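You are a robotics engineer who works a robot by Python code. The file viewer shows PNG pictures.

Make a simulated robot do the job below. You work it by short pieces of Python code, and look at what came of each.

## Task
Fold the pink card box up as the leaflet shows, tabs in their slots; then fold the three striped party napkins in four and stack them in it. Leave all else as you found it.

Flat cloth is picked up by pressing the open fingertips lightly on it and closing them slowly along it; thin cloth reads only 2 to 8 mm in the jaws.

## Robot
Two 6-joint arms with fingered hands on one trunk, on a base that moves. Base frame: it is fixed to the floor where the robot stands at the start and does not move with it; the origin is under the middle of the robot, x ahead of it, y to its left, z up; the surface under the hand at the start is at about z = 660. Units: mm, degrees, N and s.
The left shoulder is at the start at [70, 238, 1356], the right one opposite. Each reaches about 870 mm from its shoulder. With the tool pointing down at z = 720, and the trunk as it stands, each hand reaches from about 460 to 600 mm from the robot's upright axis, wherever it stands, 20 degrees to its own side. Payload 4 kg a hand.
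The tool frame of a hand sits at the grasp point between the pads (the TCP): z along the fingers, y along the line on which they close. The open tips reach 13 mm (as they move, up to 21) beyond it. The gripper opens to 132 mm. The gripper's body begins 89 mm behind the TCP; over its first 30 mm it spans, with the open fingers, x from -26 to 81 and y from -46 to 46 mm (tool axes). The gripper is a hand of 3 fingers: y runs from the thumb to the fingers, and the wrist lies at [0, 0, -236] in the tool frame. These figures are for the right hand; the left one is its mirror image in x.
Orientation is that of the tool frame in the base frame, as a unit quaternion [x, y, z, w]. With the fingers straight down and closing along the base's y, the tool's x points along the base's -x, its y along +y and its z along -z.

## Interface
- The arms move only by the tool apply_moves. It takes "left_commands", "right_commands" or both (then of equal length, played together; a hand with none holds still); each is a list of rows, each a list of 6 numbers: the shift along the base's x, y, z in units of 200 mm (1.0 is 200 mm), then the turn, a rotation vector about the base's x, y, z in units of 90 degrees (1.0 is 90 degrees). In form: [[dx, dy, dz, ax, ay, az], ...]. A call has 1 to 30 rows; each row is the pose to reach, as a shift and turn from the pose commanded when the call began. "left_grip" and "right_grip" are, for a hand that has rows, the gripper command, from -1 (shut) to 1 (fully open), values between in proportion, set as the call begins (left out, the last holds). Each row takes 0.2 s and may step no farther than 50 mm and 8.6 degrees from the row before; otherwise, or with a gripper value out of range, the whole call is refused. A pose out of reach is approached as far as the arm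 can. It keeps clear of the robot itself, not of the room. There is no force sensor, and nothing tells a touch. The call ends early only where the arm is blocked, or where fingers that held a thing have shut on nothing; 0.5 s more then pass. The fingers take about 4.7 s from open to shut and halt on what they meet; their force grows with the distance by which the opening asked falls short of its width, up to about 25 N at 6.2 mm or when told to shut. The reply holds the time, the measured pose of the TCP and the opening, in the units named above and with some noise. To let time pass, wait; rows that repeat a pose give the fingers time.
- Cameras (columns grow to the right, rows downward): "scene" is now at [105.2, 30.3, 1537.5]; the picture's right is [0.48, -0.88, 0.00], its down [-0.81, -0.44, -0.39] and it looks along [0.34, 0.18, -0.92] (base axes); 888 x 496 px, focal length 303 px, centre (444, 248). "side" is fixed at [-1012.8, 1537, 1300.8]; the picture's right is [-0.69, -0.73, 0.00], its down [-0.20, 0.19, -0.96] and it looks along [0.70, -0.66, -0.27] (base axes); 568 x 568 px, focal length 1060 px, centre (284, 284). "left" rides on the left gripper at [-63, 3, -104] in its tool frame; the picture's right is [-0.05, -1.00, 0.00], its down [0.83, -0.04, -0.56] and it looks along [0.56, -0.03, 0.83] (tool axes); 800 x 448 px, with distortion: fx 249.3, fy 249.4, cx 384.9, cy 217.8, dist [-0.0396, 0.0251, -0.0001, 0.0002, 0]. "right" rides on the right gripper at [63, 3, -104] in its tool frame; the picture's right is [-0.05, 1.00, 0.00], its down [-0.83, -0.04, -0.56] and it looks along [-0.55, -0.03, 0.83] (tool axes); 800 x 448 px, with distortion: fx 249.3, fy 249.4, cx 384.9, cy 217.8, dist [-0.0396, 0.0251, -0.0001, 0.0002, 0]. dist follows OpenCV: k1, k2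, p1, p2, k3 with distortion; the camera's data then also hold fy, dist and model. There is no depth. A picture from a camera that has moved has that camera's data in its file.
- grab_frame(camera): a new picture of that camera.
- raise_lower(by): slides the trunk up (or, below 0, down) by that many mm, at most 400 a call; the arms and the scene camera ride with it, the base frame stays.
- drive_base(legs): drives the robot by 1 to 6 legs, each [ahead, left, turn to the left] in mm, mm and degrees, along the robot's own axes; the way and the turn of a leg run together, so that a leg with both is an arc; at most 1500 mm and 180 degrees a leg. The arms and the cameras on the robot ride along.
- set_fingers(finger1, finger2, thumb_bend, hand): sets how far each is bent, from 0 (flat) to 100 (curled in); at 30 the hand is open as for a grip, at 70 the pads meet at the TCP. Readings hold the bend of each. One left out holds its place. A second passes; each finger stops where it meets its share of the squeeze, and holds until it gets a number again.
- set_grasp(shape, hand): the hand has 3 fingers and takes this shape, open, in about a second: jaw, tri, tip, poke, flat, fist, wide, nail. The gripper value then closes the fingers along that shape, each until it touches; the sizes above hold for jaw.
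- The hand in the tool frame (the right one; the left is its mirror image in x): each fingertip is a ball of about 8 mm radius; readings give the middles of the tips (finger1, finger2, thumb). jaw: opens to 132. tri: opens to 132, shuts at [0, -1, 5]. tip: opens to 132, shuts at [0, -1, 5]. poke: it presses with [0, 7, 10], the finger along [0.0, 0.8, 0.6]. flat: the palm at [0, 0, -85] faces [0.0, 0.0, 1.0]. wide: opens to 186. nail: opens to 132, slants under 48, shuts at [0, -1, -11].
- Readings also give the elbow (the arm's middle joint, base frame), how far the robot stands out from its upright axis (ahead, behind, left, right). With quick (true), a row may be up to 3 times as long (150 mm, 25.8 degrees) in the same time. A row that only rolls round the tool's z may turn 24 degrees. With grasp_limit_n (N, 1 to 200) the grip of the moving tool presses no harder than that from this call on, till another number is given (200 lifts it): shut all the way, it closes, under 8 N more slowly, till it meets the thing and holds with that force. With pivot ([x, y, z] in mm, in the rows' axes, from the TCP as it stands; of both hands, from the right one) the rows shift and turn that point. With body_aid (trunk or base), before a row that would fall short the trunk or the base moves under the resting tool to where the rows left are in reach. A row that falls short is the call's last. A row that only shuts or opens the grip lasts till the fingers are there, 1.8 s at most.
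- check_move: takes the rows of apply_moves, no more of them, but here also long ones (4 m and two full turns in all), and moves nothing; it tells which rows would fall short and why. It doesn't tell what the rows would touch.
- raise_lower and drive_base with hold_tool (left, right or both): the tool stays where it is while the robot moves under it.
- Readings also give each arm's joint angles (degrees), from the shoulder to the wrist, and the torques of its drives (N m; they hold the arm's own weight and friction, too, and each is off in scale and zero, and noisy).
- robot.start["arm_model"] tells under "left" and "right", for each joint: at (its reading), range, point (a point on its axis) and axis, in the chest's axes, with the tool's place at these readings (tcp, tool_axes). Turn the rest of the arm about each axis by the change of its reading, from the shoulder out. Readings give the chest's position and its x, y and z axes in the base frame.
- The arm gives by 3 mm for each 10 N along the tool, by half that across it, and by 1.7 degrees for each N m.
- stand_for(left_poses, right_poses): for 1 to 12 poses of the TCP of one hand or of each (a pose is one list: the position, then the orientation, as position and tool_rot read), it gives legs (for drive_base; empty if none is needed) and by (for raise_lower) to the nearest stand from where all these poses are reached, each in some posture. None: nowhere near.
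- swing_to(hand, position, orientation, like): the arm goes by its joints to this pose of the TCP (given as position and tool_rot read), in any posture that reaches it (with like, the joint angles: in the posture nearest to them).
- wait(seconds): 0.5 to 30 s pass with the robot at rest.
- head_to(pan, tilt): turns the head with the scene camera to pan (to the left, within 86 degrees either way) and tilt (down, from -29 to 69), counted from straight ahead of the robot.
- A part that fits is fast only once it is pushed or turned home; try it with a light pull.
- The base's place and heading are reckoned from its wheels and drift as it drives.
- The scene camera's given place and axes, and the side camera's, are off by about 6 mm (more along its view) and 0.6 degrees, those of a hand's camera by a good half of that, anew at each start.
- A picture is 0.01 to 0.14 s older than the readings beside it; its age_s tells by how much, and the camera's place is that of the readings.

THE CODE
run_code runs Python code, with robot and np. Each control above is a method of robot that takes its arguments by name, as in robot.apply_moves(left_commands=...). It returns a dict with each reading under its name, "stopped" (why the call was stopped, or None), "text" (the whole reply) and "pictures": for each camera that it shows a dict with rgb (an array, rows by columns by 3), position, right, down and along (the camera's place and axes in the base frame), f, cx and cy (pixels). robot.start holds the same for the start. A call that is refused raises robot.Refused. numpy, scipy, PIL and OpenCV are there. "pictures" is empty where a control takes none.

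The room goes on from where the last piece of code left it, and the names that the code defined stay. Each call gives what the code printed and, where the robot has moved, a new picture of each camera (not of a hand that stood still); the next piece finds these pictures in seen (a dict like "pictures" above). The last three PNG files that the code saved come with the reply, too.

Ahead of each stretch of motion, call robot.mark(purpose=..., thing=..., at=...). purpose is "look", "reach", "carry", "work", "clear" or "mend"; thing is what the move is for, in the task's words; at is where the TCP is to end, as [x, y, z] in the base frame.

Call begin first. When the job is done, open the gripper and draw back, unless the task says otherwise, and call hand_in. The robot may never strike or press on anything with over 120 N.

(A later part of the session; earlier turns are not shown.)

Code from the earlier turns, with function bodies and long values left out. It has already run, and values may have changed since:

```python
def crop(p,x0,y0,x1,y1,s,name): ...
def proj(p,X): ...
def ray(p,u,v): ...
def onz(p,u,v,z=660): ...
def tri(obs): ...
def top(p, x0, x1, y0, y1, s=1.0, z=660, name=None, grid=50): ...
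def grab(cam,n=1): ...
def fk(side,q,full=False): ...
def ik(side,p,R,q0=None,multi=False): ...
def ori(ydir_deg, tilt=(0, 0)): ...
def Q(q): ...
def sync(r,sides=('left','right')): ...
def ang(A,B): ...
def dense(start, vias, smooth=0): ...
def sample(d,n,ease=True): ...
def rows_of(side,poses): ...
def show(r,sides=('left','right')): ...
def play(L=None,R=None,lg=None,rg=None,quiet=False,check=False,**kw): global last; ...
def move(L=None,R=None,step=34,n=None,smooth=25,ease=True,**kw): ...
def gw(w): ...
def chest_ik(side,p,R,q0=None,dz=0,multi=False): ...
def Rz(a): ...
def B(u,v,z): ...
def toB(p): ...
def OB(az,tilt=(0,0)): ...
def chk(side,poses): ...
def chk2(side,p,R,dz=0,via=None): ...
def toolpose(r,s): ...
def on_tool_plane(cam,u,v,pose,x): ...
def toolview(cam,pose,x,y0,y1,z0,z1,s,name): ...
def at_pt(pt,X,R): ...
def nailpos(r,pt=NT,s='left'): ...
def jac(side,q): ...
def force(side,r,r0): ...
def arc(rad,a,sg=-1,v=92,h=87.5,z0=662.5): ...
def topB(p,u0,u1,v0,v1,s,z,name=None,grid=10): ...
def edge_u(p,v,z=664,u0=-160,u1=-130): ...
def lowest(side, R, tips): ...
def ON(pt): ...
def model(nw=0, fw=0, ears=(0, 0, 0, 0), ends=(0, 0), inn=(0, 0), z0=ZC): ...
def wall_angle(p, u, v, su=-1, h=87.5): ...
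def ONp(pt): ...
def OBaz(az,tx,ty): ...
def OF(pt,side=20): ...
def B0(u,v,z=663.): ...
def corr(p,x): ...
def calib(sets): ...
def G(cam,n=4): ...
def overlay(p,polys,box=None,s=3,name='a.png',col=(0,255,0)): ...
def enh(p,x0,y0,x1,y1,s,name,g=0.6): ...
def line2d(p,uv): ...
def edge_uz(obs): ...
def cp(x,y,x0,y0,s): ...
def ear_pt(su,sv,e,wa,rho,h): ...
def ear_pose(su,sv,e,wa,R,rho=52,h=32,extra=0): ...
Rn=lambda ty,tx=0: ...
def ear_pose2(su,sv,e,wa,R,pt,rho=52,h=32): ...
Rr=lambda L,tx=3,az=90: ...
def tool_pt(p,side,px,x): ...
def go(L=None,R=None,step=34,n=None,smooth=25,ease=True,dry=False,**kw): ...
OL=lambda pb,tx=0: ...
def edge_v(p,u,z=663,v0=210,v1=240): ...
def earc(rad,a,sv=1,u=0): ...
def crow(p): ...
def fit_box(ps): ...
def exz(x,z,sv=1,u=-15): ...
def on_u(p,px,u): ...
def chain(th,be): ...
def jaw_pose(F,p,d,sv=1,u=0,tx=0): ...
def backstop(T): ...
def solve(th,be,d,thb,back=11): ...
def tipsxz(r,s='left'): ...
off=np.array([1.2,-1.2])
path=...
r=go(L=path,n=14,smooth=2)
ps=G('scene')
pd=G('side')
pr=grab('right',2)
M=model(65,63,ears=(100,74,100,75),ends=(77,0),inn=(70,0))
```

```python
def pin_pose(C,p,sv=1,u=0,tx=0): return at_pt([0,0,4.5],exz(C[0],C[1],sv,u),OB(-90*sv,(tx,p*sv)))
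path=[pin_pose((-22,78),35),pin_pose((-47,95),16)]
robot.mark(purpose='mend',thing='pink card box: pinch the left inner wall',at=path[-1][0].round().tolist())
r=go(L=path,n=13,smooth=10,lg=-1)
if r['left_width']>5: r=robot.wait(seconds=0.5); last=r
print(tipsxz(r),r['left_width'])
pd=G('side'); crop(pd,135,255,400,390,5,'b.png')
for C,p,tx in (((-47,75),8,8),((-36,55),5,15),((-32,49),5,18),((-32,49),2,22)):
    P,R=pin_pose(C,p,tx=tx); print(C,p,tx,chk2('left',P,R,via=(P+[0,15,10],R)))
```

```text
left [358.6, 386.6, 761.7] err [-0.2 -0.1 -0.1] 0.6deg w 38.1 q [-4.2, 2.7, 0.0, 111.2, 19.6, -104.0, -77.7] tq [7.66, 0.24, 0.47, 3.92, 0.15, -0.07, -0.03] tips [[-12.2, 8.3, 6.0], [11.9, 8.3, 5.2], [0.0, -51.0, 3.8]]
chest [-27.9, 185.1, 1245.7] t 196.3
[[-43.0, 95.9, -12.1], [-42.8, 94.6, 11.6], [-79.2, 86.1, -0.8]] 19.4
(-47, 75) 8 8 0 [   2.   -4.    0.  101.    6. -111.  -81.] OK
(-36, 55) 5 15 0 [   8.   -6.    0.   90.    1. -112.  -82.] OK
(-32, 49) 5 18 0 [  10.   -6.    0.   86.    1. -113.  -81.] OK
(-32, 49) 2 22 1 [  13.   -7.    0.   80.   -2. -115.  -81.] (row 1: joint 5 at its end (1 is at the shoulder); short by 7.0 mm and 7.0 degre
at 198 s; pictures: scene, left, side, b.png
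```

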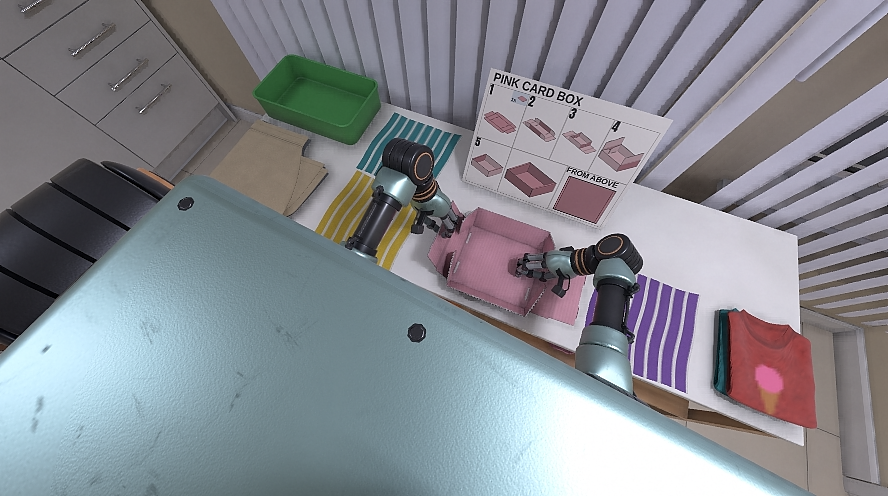

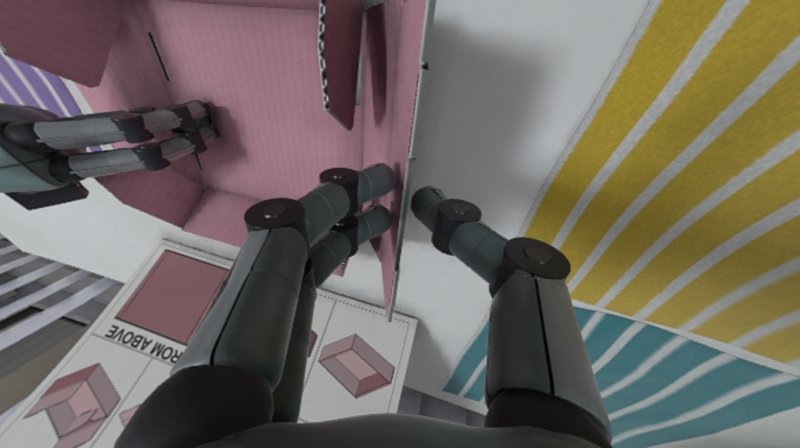

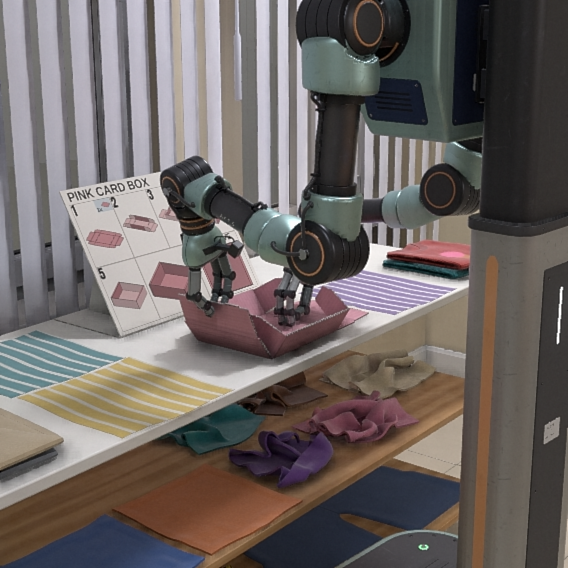

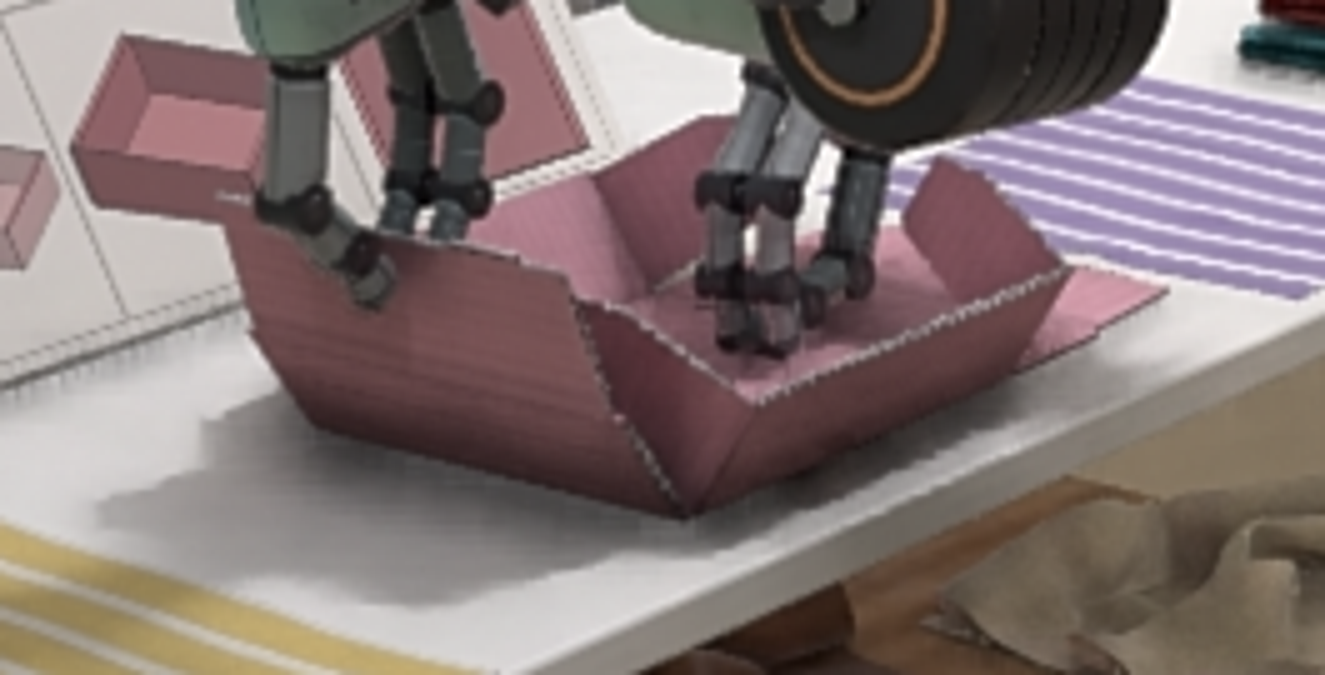

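```python
path=[pin_pose((-47,84),12),pin_pose((-44,70),9,tx=2),pin_pose((-39,58),7.5,tx=4),pin_pose((-34,50),7.5,tx=4)]
robot.mark(purpose='work',thing='pink card box: crease the left roll',at=path[-1][0].round().tolist())
r=go(L=path,n=9,smooth=4); print(tipsxz(r))
ps=G('scene'); pd=G('side'); pr=grab('right',2); pl=grab('left',2)
M=model(60,58,ears=(77,74,77,75),ends=(12,0),inn=(120,0))
overlay(pl,M,None,1.6,'a.png'); overlay(pd,M,(135,255,400,390),5,'b.png')
```

```text
left [360.8, 375.7, 718.0] err [-0.5  2.5  1. ] 0.6deg w 0.8 q [-1.2, -7.1, 0.0, 101.1, 0.4, -102.8, -83.0] tq [7.26, -4.4, 0.56, 3.34, 0.77, 0.21, 0.0] tips [[-12.4, 4.3, 5.7], [12.2, 2.4, 4.7], [-0.1, -10.3, 1.8]]
chest [-28.3, 185.3, 1245.7] t 200.3
[[-32.1, 51.2, -12.5], [-34.1, 50.4, 12.1], [-47.1, 52.5, -0.1]]
at 200 s; pictures: scene, left, side, a.png, b.png
```

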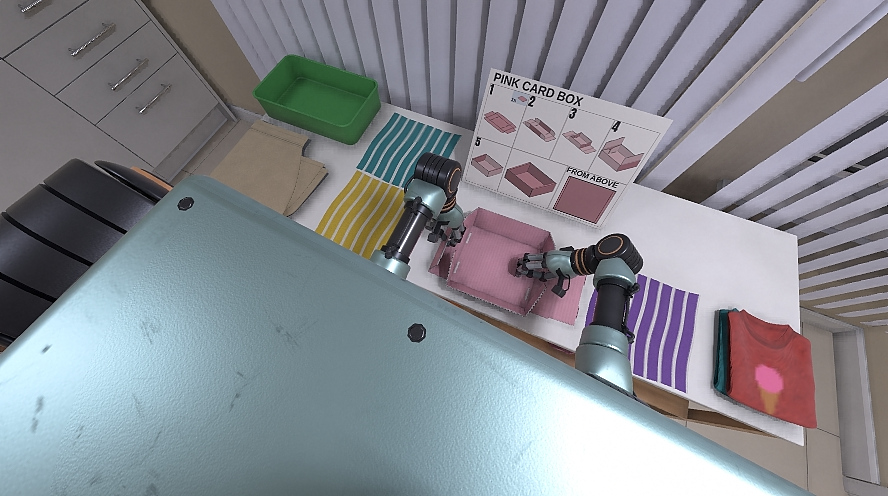

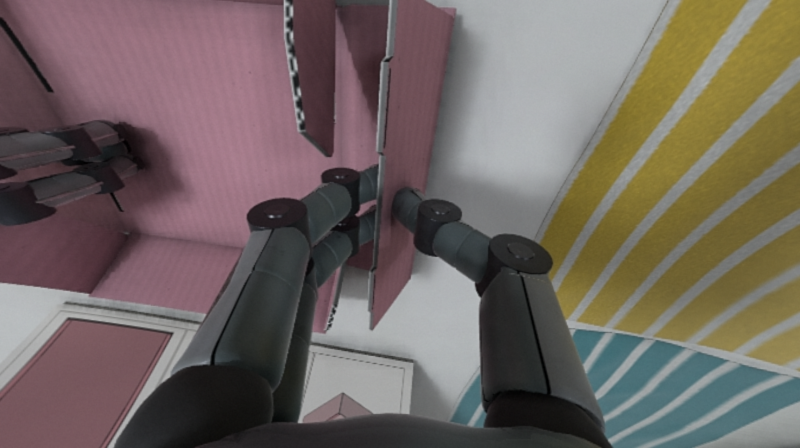

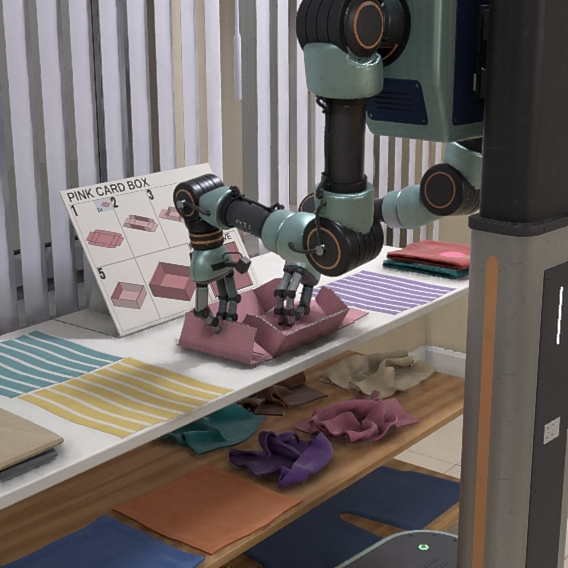

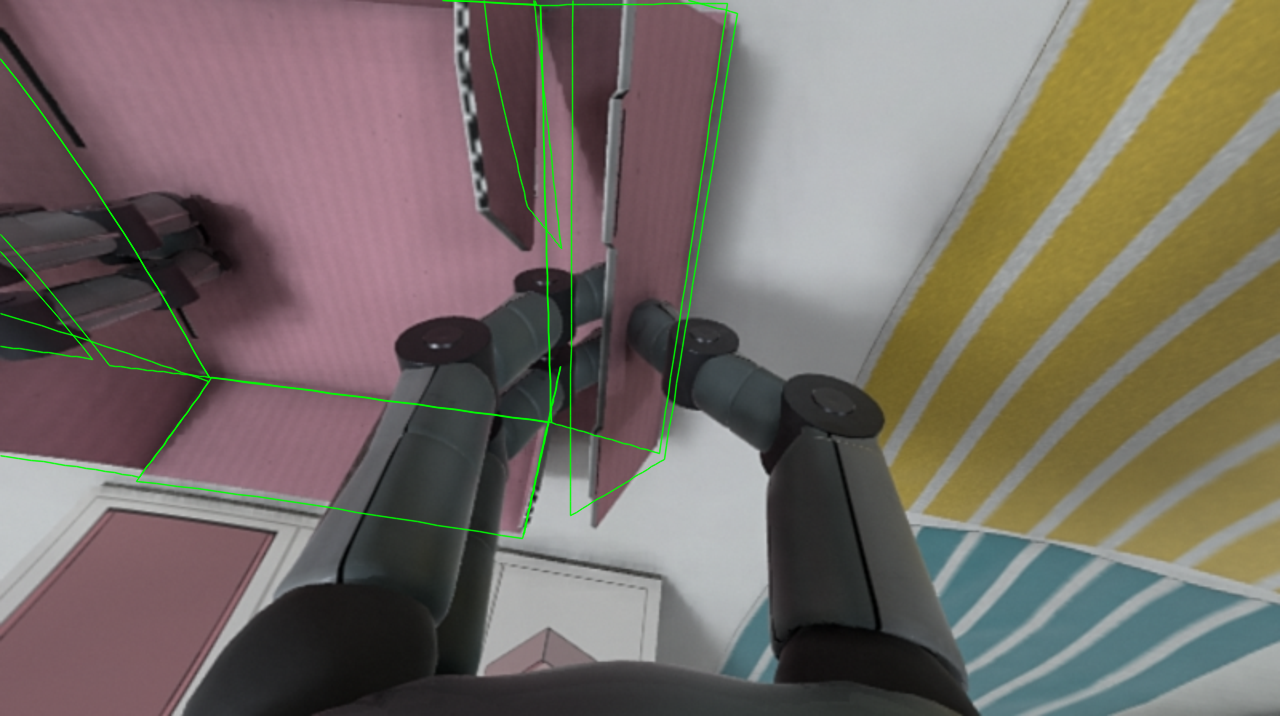

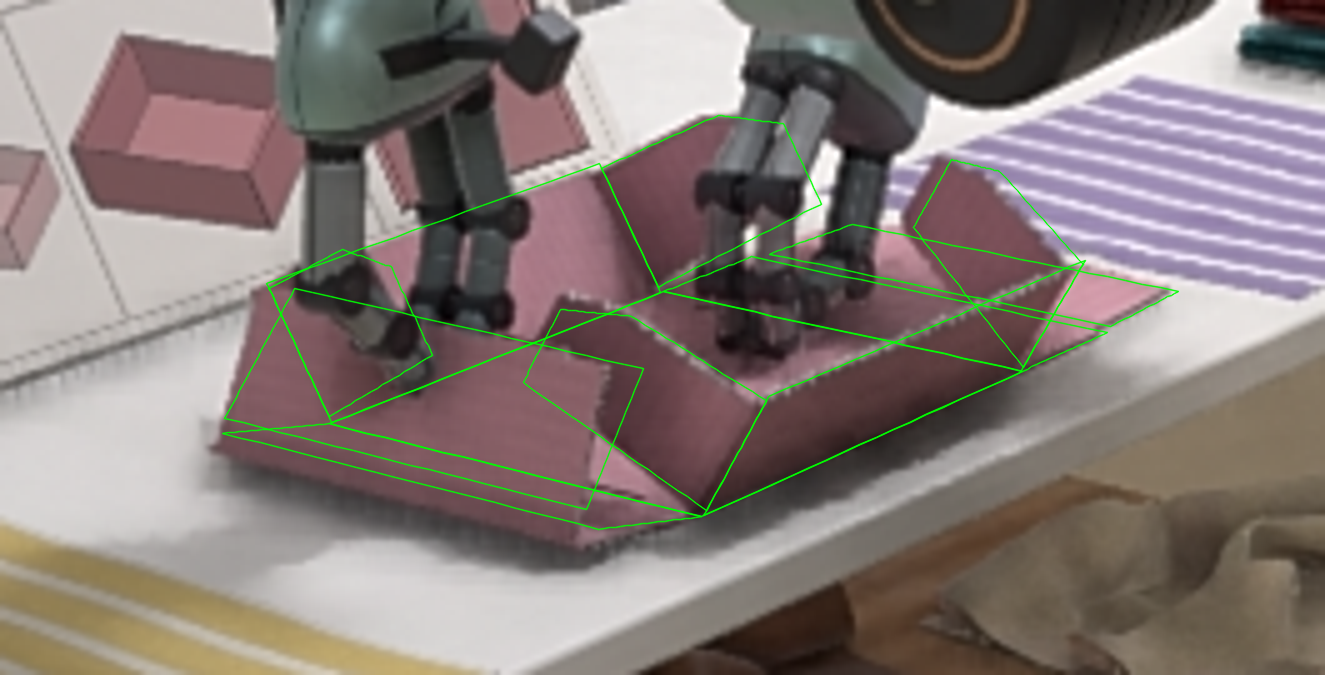

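```python
t=pin_pose((-27,46),10,tx=5)
robot.mark(purpose='work',thing='pink card box: crease the left roll',at=t[0].round().tolist())
r=go(L=[t],n=3,smooth=0); print(tipsxz(r))
path=[pin_pose((-42,66),12,tx=2),pin_pose((-49,95),16),pin_pose((-56,122),24),jaw_pose((-62,135),36,76),jaw_pose((-78,112),50,76)]
robot.mark(purpose='reach',thing='pink card box: outer face of the left inner wall',at=path[-1][0].round().tolist())
r=go(L=path,n=14,smooth=10,lg=gw(59)); print(tipsxz(r))
ps=G('scene'); pd=G('side'); pr=grab('right',2); pl=grab('left',2)
M=model(60,58,ears=(77,74,77,75),ends=(42,0),inn=(52,0))
overlay(pl,M,None,1.6,'a.png'); overlay(pd,M,(135,255,400,390),5,'b.png'); overlay(ps,M,(400,180,610,350),6,'c.png')
```

```text
left [361.7, 370.4, 714.0] err [-0.8  3.9  1.1] 0.8deg w 0.8 q [-0.6, -6.2, 0.0, 99.5, 3.6, -102.5, -82.4] tq [7.38, -6.72, 0.45, 3.06, 1.54, 0.01, 0.02] tips [[-12.4, 4.3, 5.7], [12.2, 4.3, 5.2], [-0.5, -11.2, 1.9]]
chest [-28.3, 185.8, 1245.8] t 201.5
[[-26.6, 47.6, -12.6], [-26.6, 46.1, 12.0], [-42.5, 47.9, -0.6]]
left [349.4, 443.7, 747.8] err [ 0.   0.2 -0.5] 0.6deg w 58.9 q [-8.6, 31.3, 0.0, 89.9, 82.5, -79.2, -92.4] tq [5.74, 7.73, 0.51, 3.62, 0.49, -0.03, 0.04] tips [[-11.9, 36.6, 4.9], [12.0, 36.2, 6.0], [-0.2, -39.1, 4.0]]
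chest [-27.9, 185.7, 1245.7] t 204.8
[[-78.9, 110.4, -11.8], [-78.5, 109.4, 12.1], [-127.8, 52.6, -0.2]]
at 205 s; pictures: scene, left, side, a.png, b.png, c.png
```

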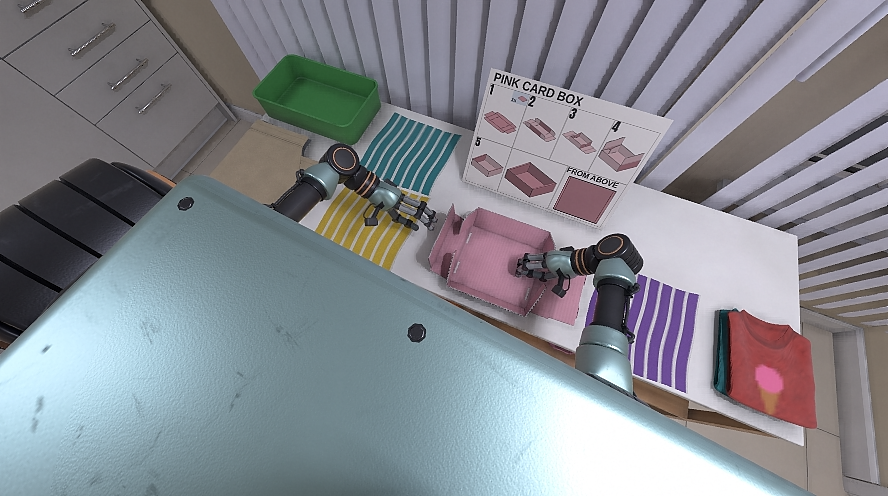

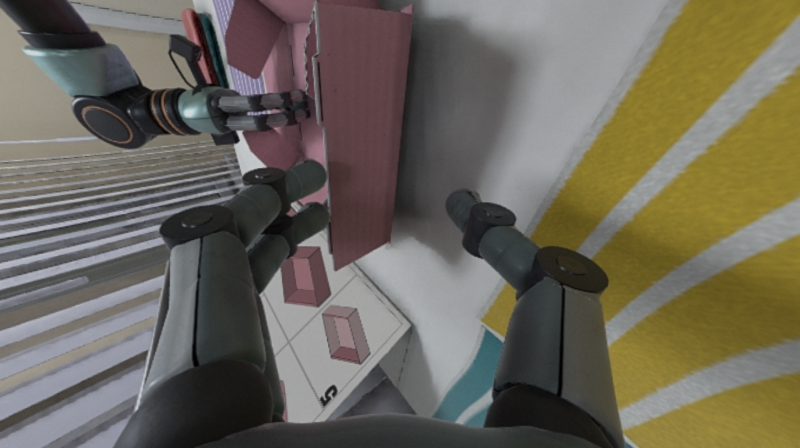

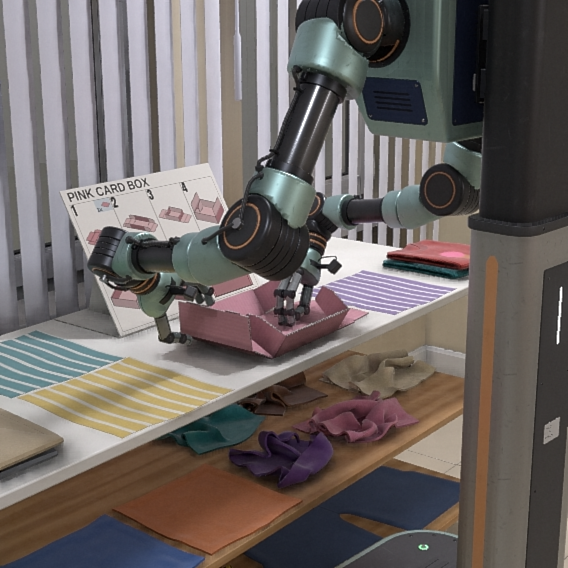

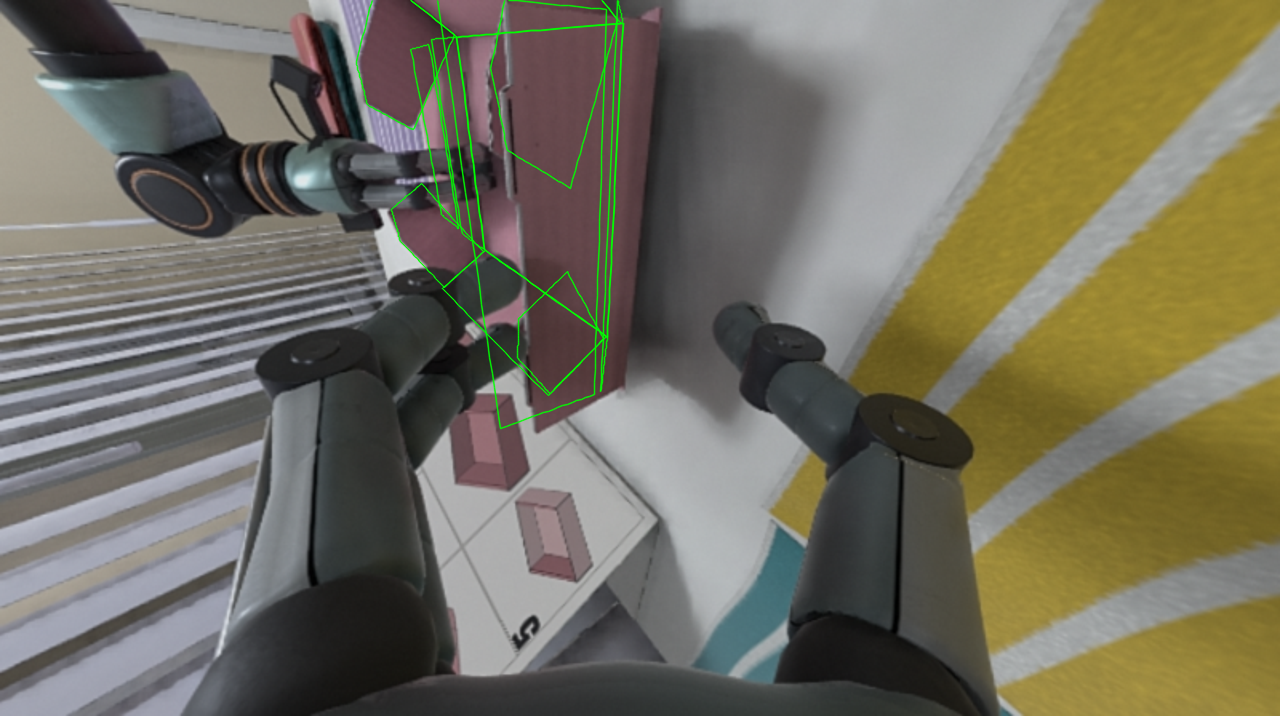

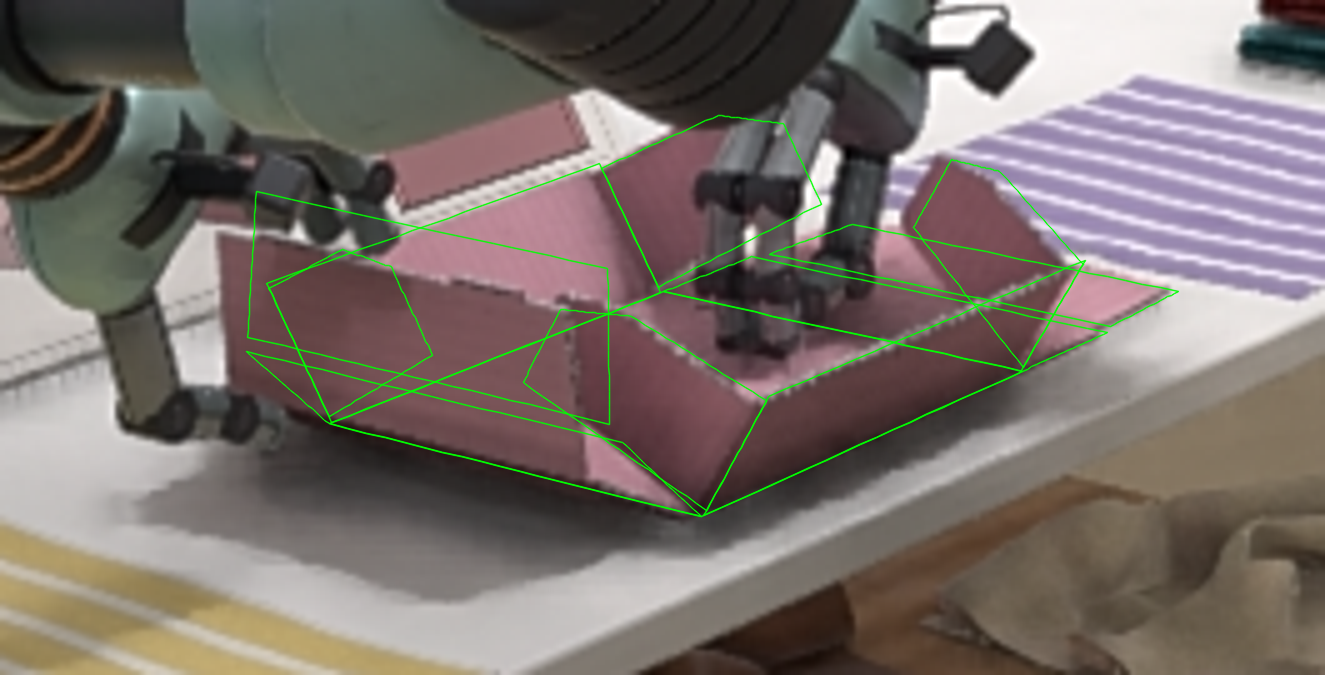

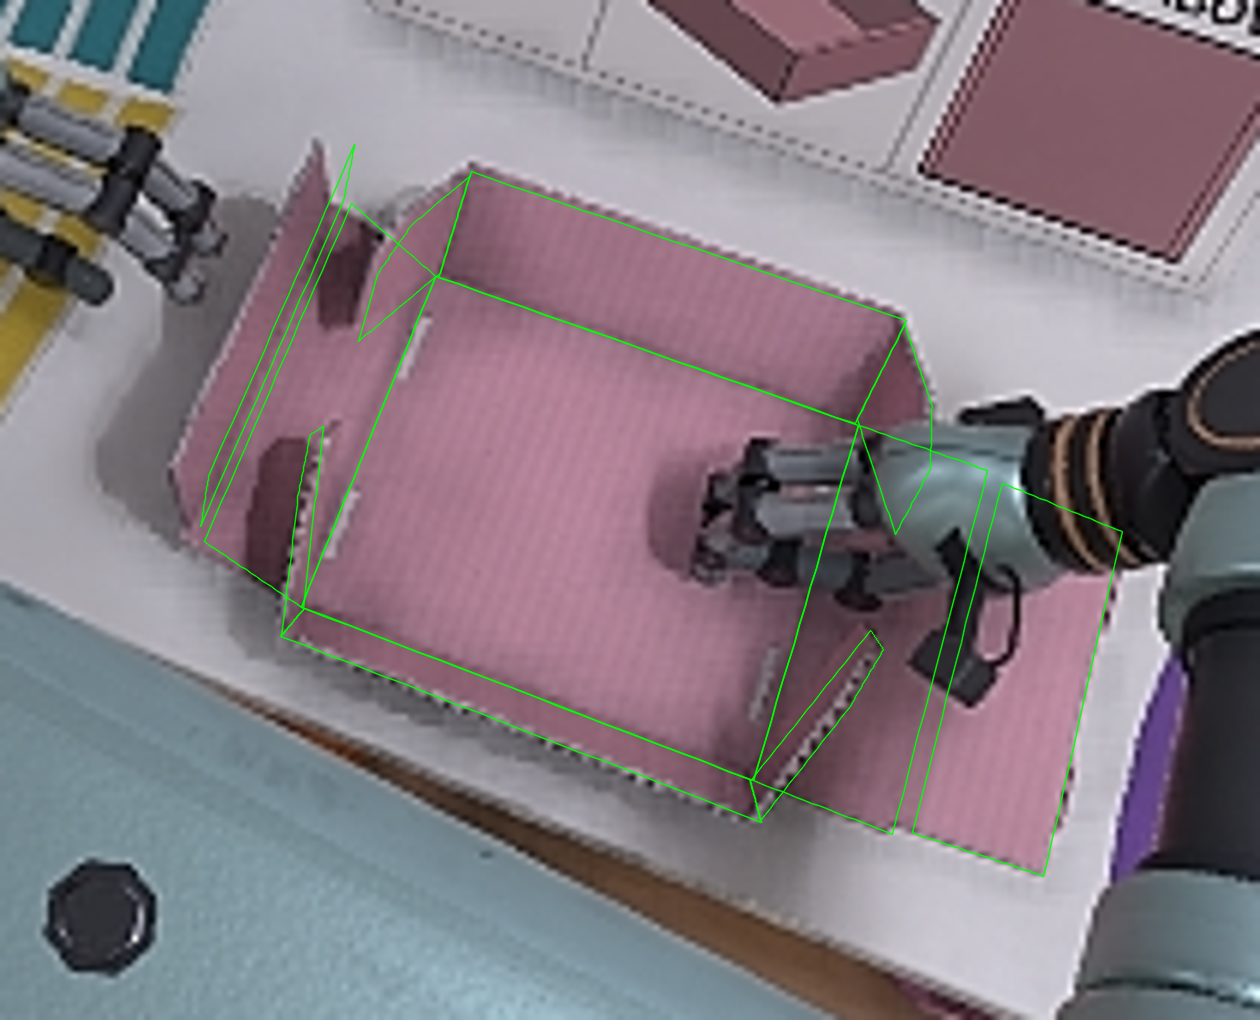

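```python
FP=(((-70,83),50),((-50,86),52),((-30,93),55),((-11,96),57),((8,93.5),57),((22,87),54),((33,77),45))
for F,p in FP:
    T=np.array(F)-76*np.array([np.cos(np.radians(p)),np.sin(np.radians(p))]); print(F,T.round(),round(backstop(T)))
path=[jaw_pose(F,p,76) for F,p in FP]
robot.mark(purpose='work',thing='pink card box: left end wall up, inner wall over',at=path[-1][0].round().tolist())
r=go(L=path,n=15,smooth=5); print(tipsxz(r))
ps=G('scene'); pd=G('side'); pr=grab('right',2); pl=grab('left',2)
M=model(74,74,ears=(105,74,105,75),ends=(80,0),inn=(97,0))
overlay(ps,M,(400,180,610,350),6,'a.png'); overlay(pd,M,(135,255,400,390),5,'b.png'); overlay(pr,M,(400,0,800,330),3,'c.png')
```

```text
(-70, 83) [-119.   25.] 16
(-50, 86) [-97.  26.] 21
(-30, 93) [-74.  31.] 30
(-11, 96) [-52.  32.] 41
(8, 93.5) [-33.  30.] 54
(22, 87) [-23.  26.] 65
(33, 77) [-21.  23.] 66
left [367.2, 336.5, 717.2] err [0.  0.3 1.4] 0.5deg w 60.2 q [-5.7, 10.5, 0.0, 92.5, 56.0, -82.7, -87.2] tq [5.5, 2.57, 0.5, 3.17, -0.03, -0.06, 0.03] tips [[-11.9, 37.6, 4.8], [12.0, 38.4, 5.9], [-0.2, -39.1, 4.0]]
chest [-28.2, 185.2, 1245.8] t 208.3
[[32.4, 78.1, -11.8], [33.7, 77.9, 12.1], [-21.9, 24.0, -0.1]]
at 208 s; pictures: scene, left, side, a.png, b.png, c.png
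```

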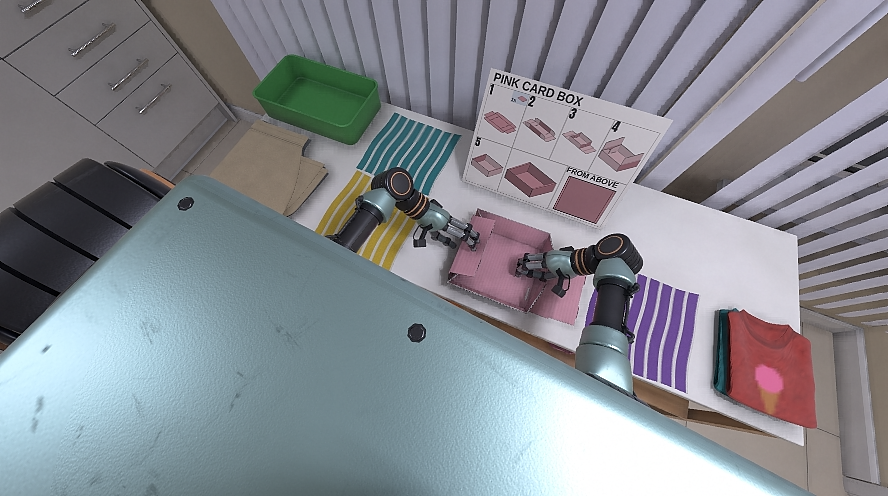

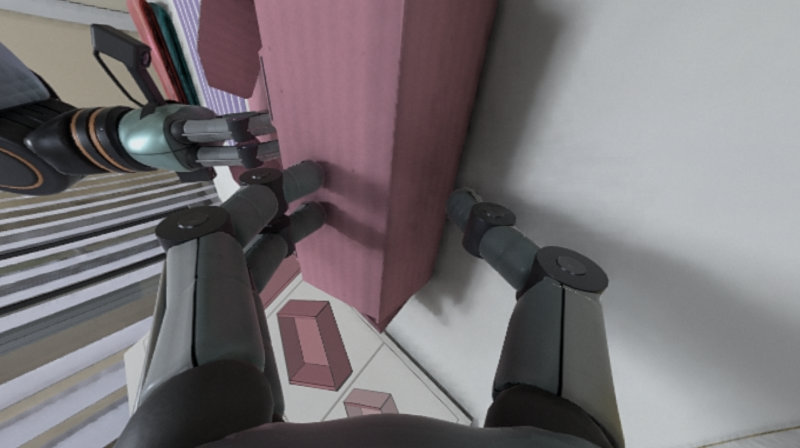

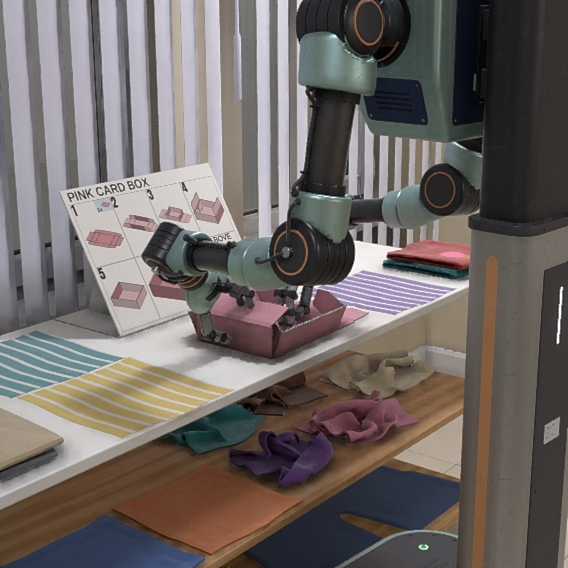

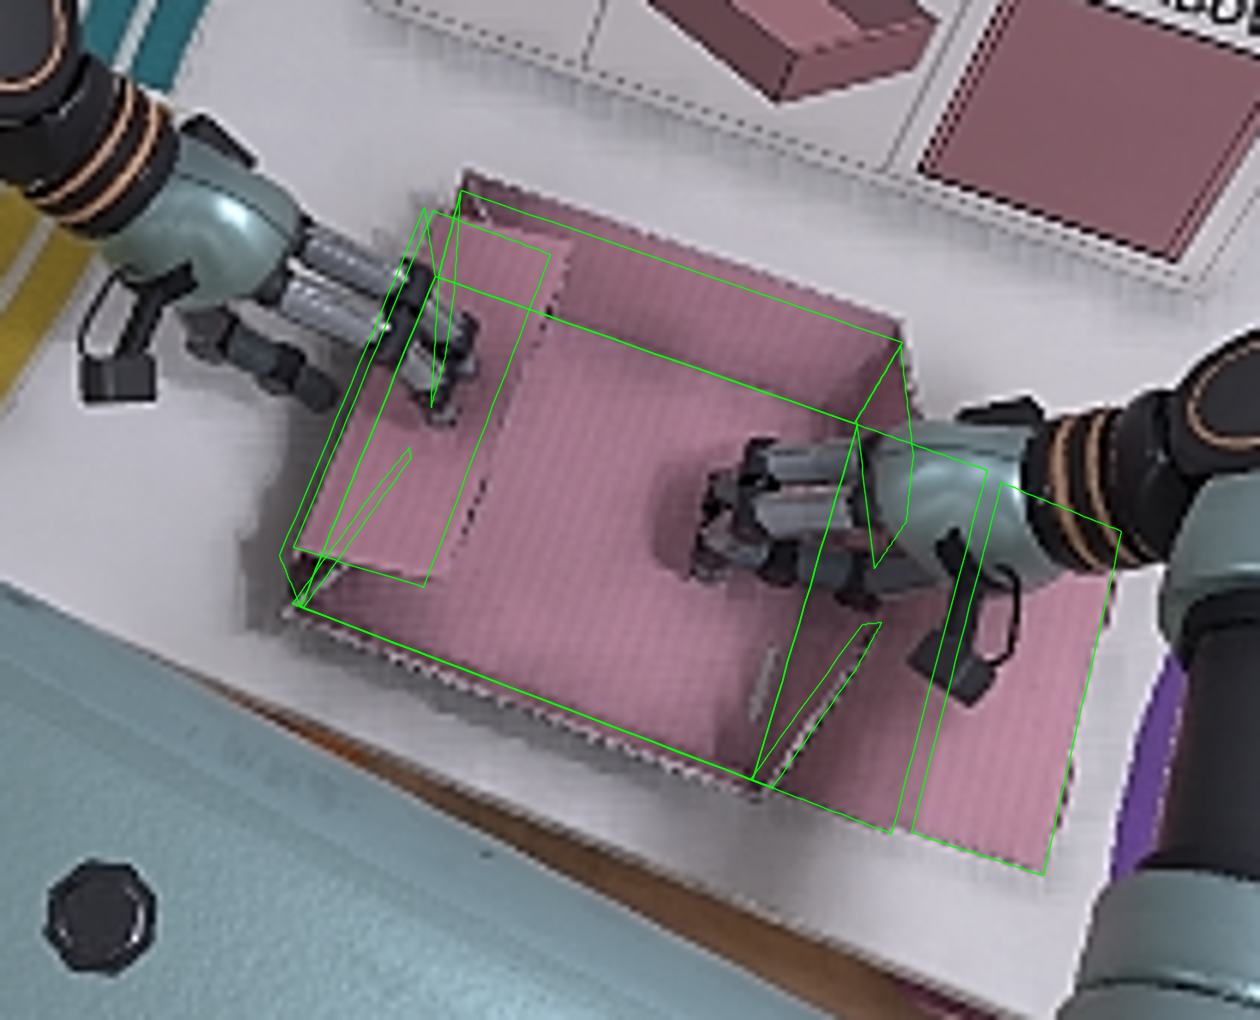

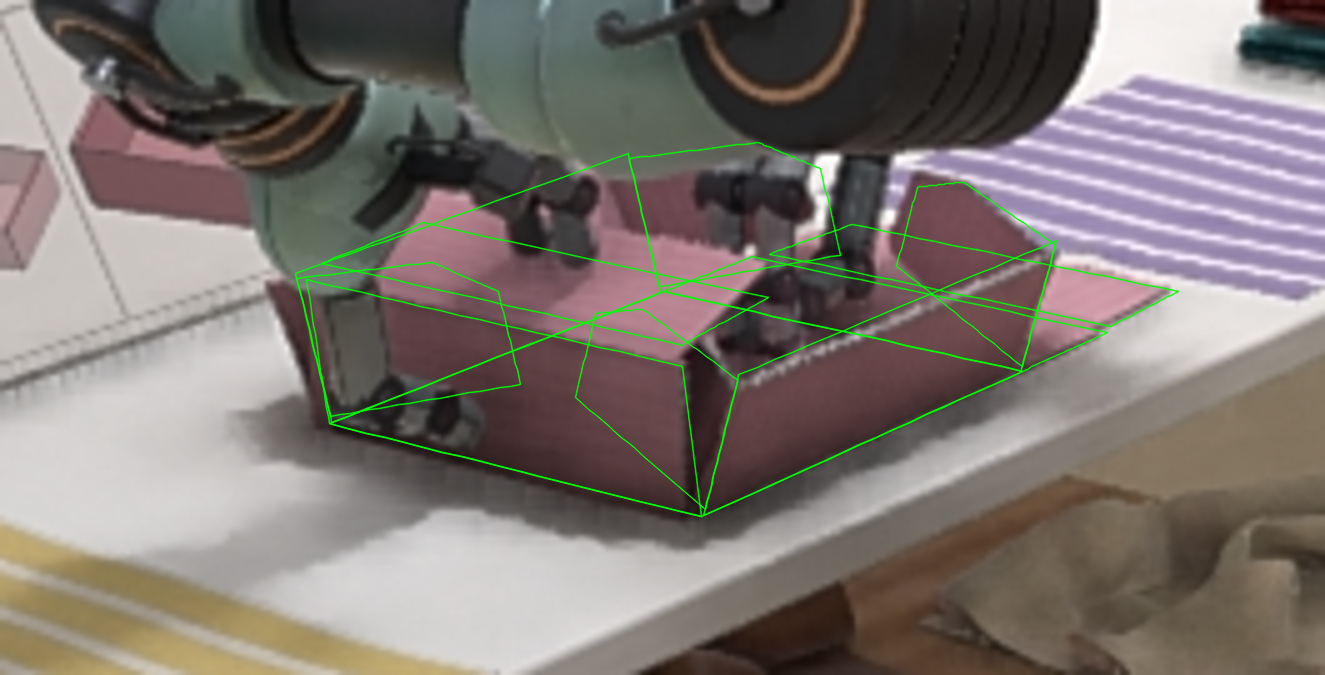

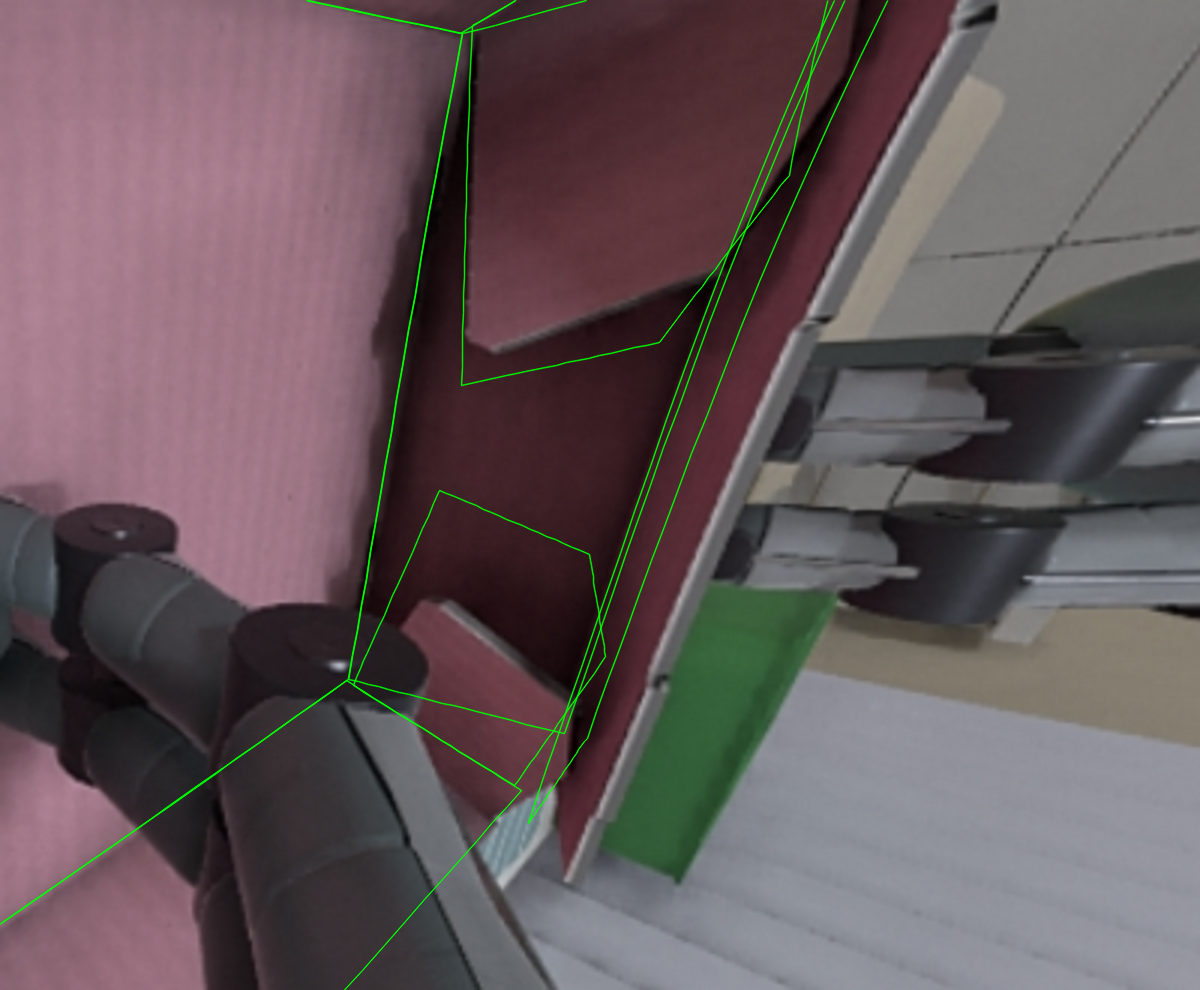

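```python
FP=(((37,73),36),((42,65),29),((42,56),24))
path=[jaw_pose(F,p,67) for F,p in FP]
robot.mark(purpose='work',thing='pink card box: left inner wall over',at=path[-1][0].round().tolist())
r=go(L=path,n=8,smooth=4,lg=gw(50)); print(tipsxz(r))
ps=G('scene'); pd=G('side'); pr=grab('right',2); pl=grab('left',2)
M=model(85,85,ears=(105,74,105,75),ends=(82,0),inn=(118,0))
overlay(ps,M,(400,180,610,350),6,'a.png'); overlay(pd,M,(135,255,400,390),5,'b.png'); overlay(pr,M,(400,0,800,330),3,'c.png')
```

```text
left [368.8, 331.1, 720.5] err [ 0.6  1.5 11.5] 2.2deg w 52.7 q [-4.6, -1.8, 0.0, 101.3, 24.1, -93.1, -81.6] tq [-0.57, 0.21, 0.51, -1.47, -1.42, 0.2, 0.1] tips [[-11.9, 35.3, 5.4], [12.1, 35.5, 4.9], [-0.1, -33.9, 4.4]]
chest [-30.2, 185.5, 1245.9] t 210.6
[[42.3, 68.6, -11.2], [42.2, 69.3, 12.8], [-20.3, 39.1, 0.9]]
at 211 s; pictures: scene, left, side, a.png, b.png, c.png
```

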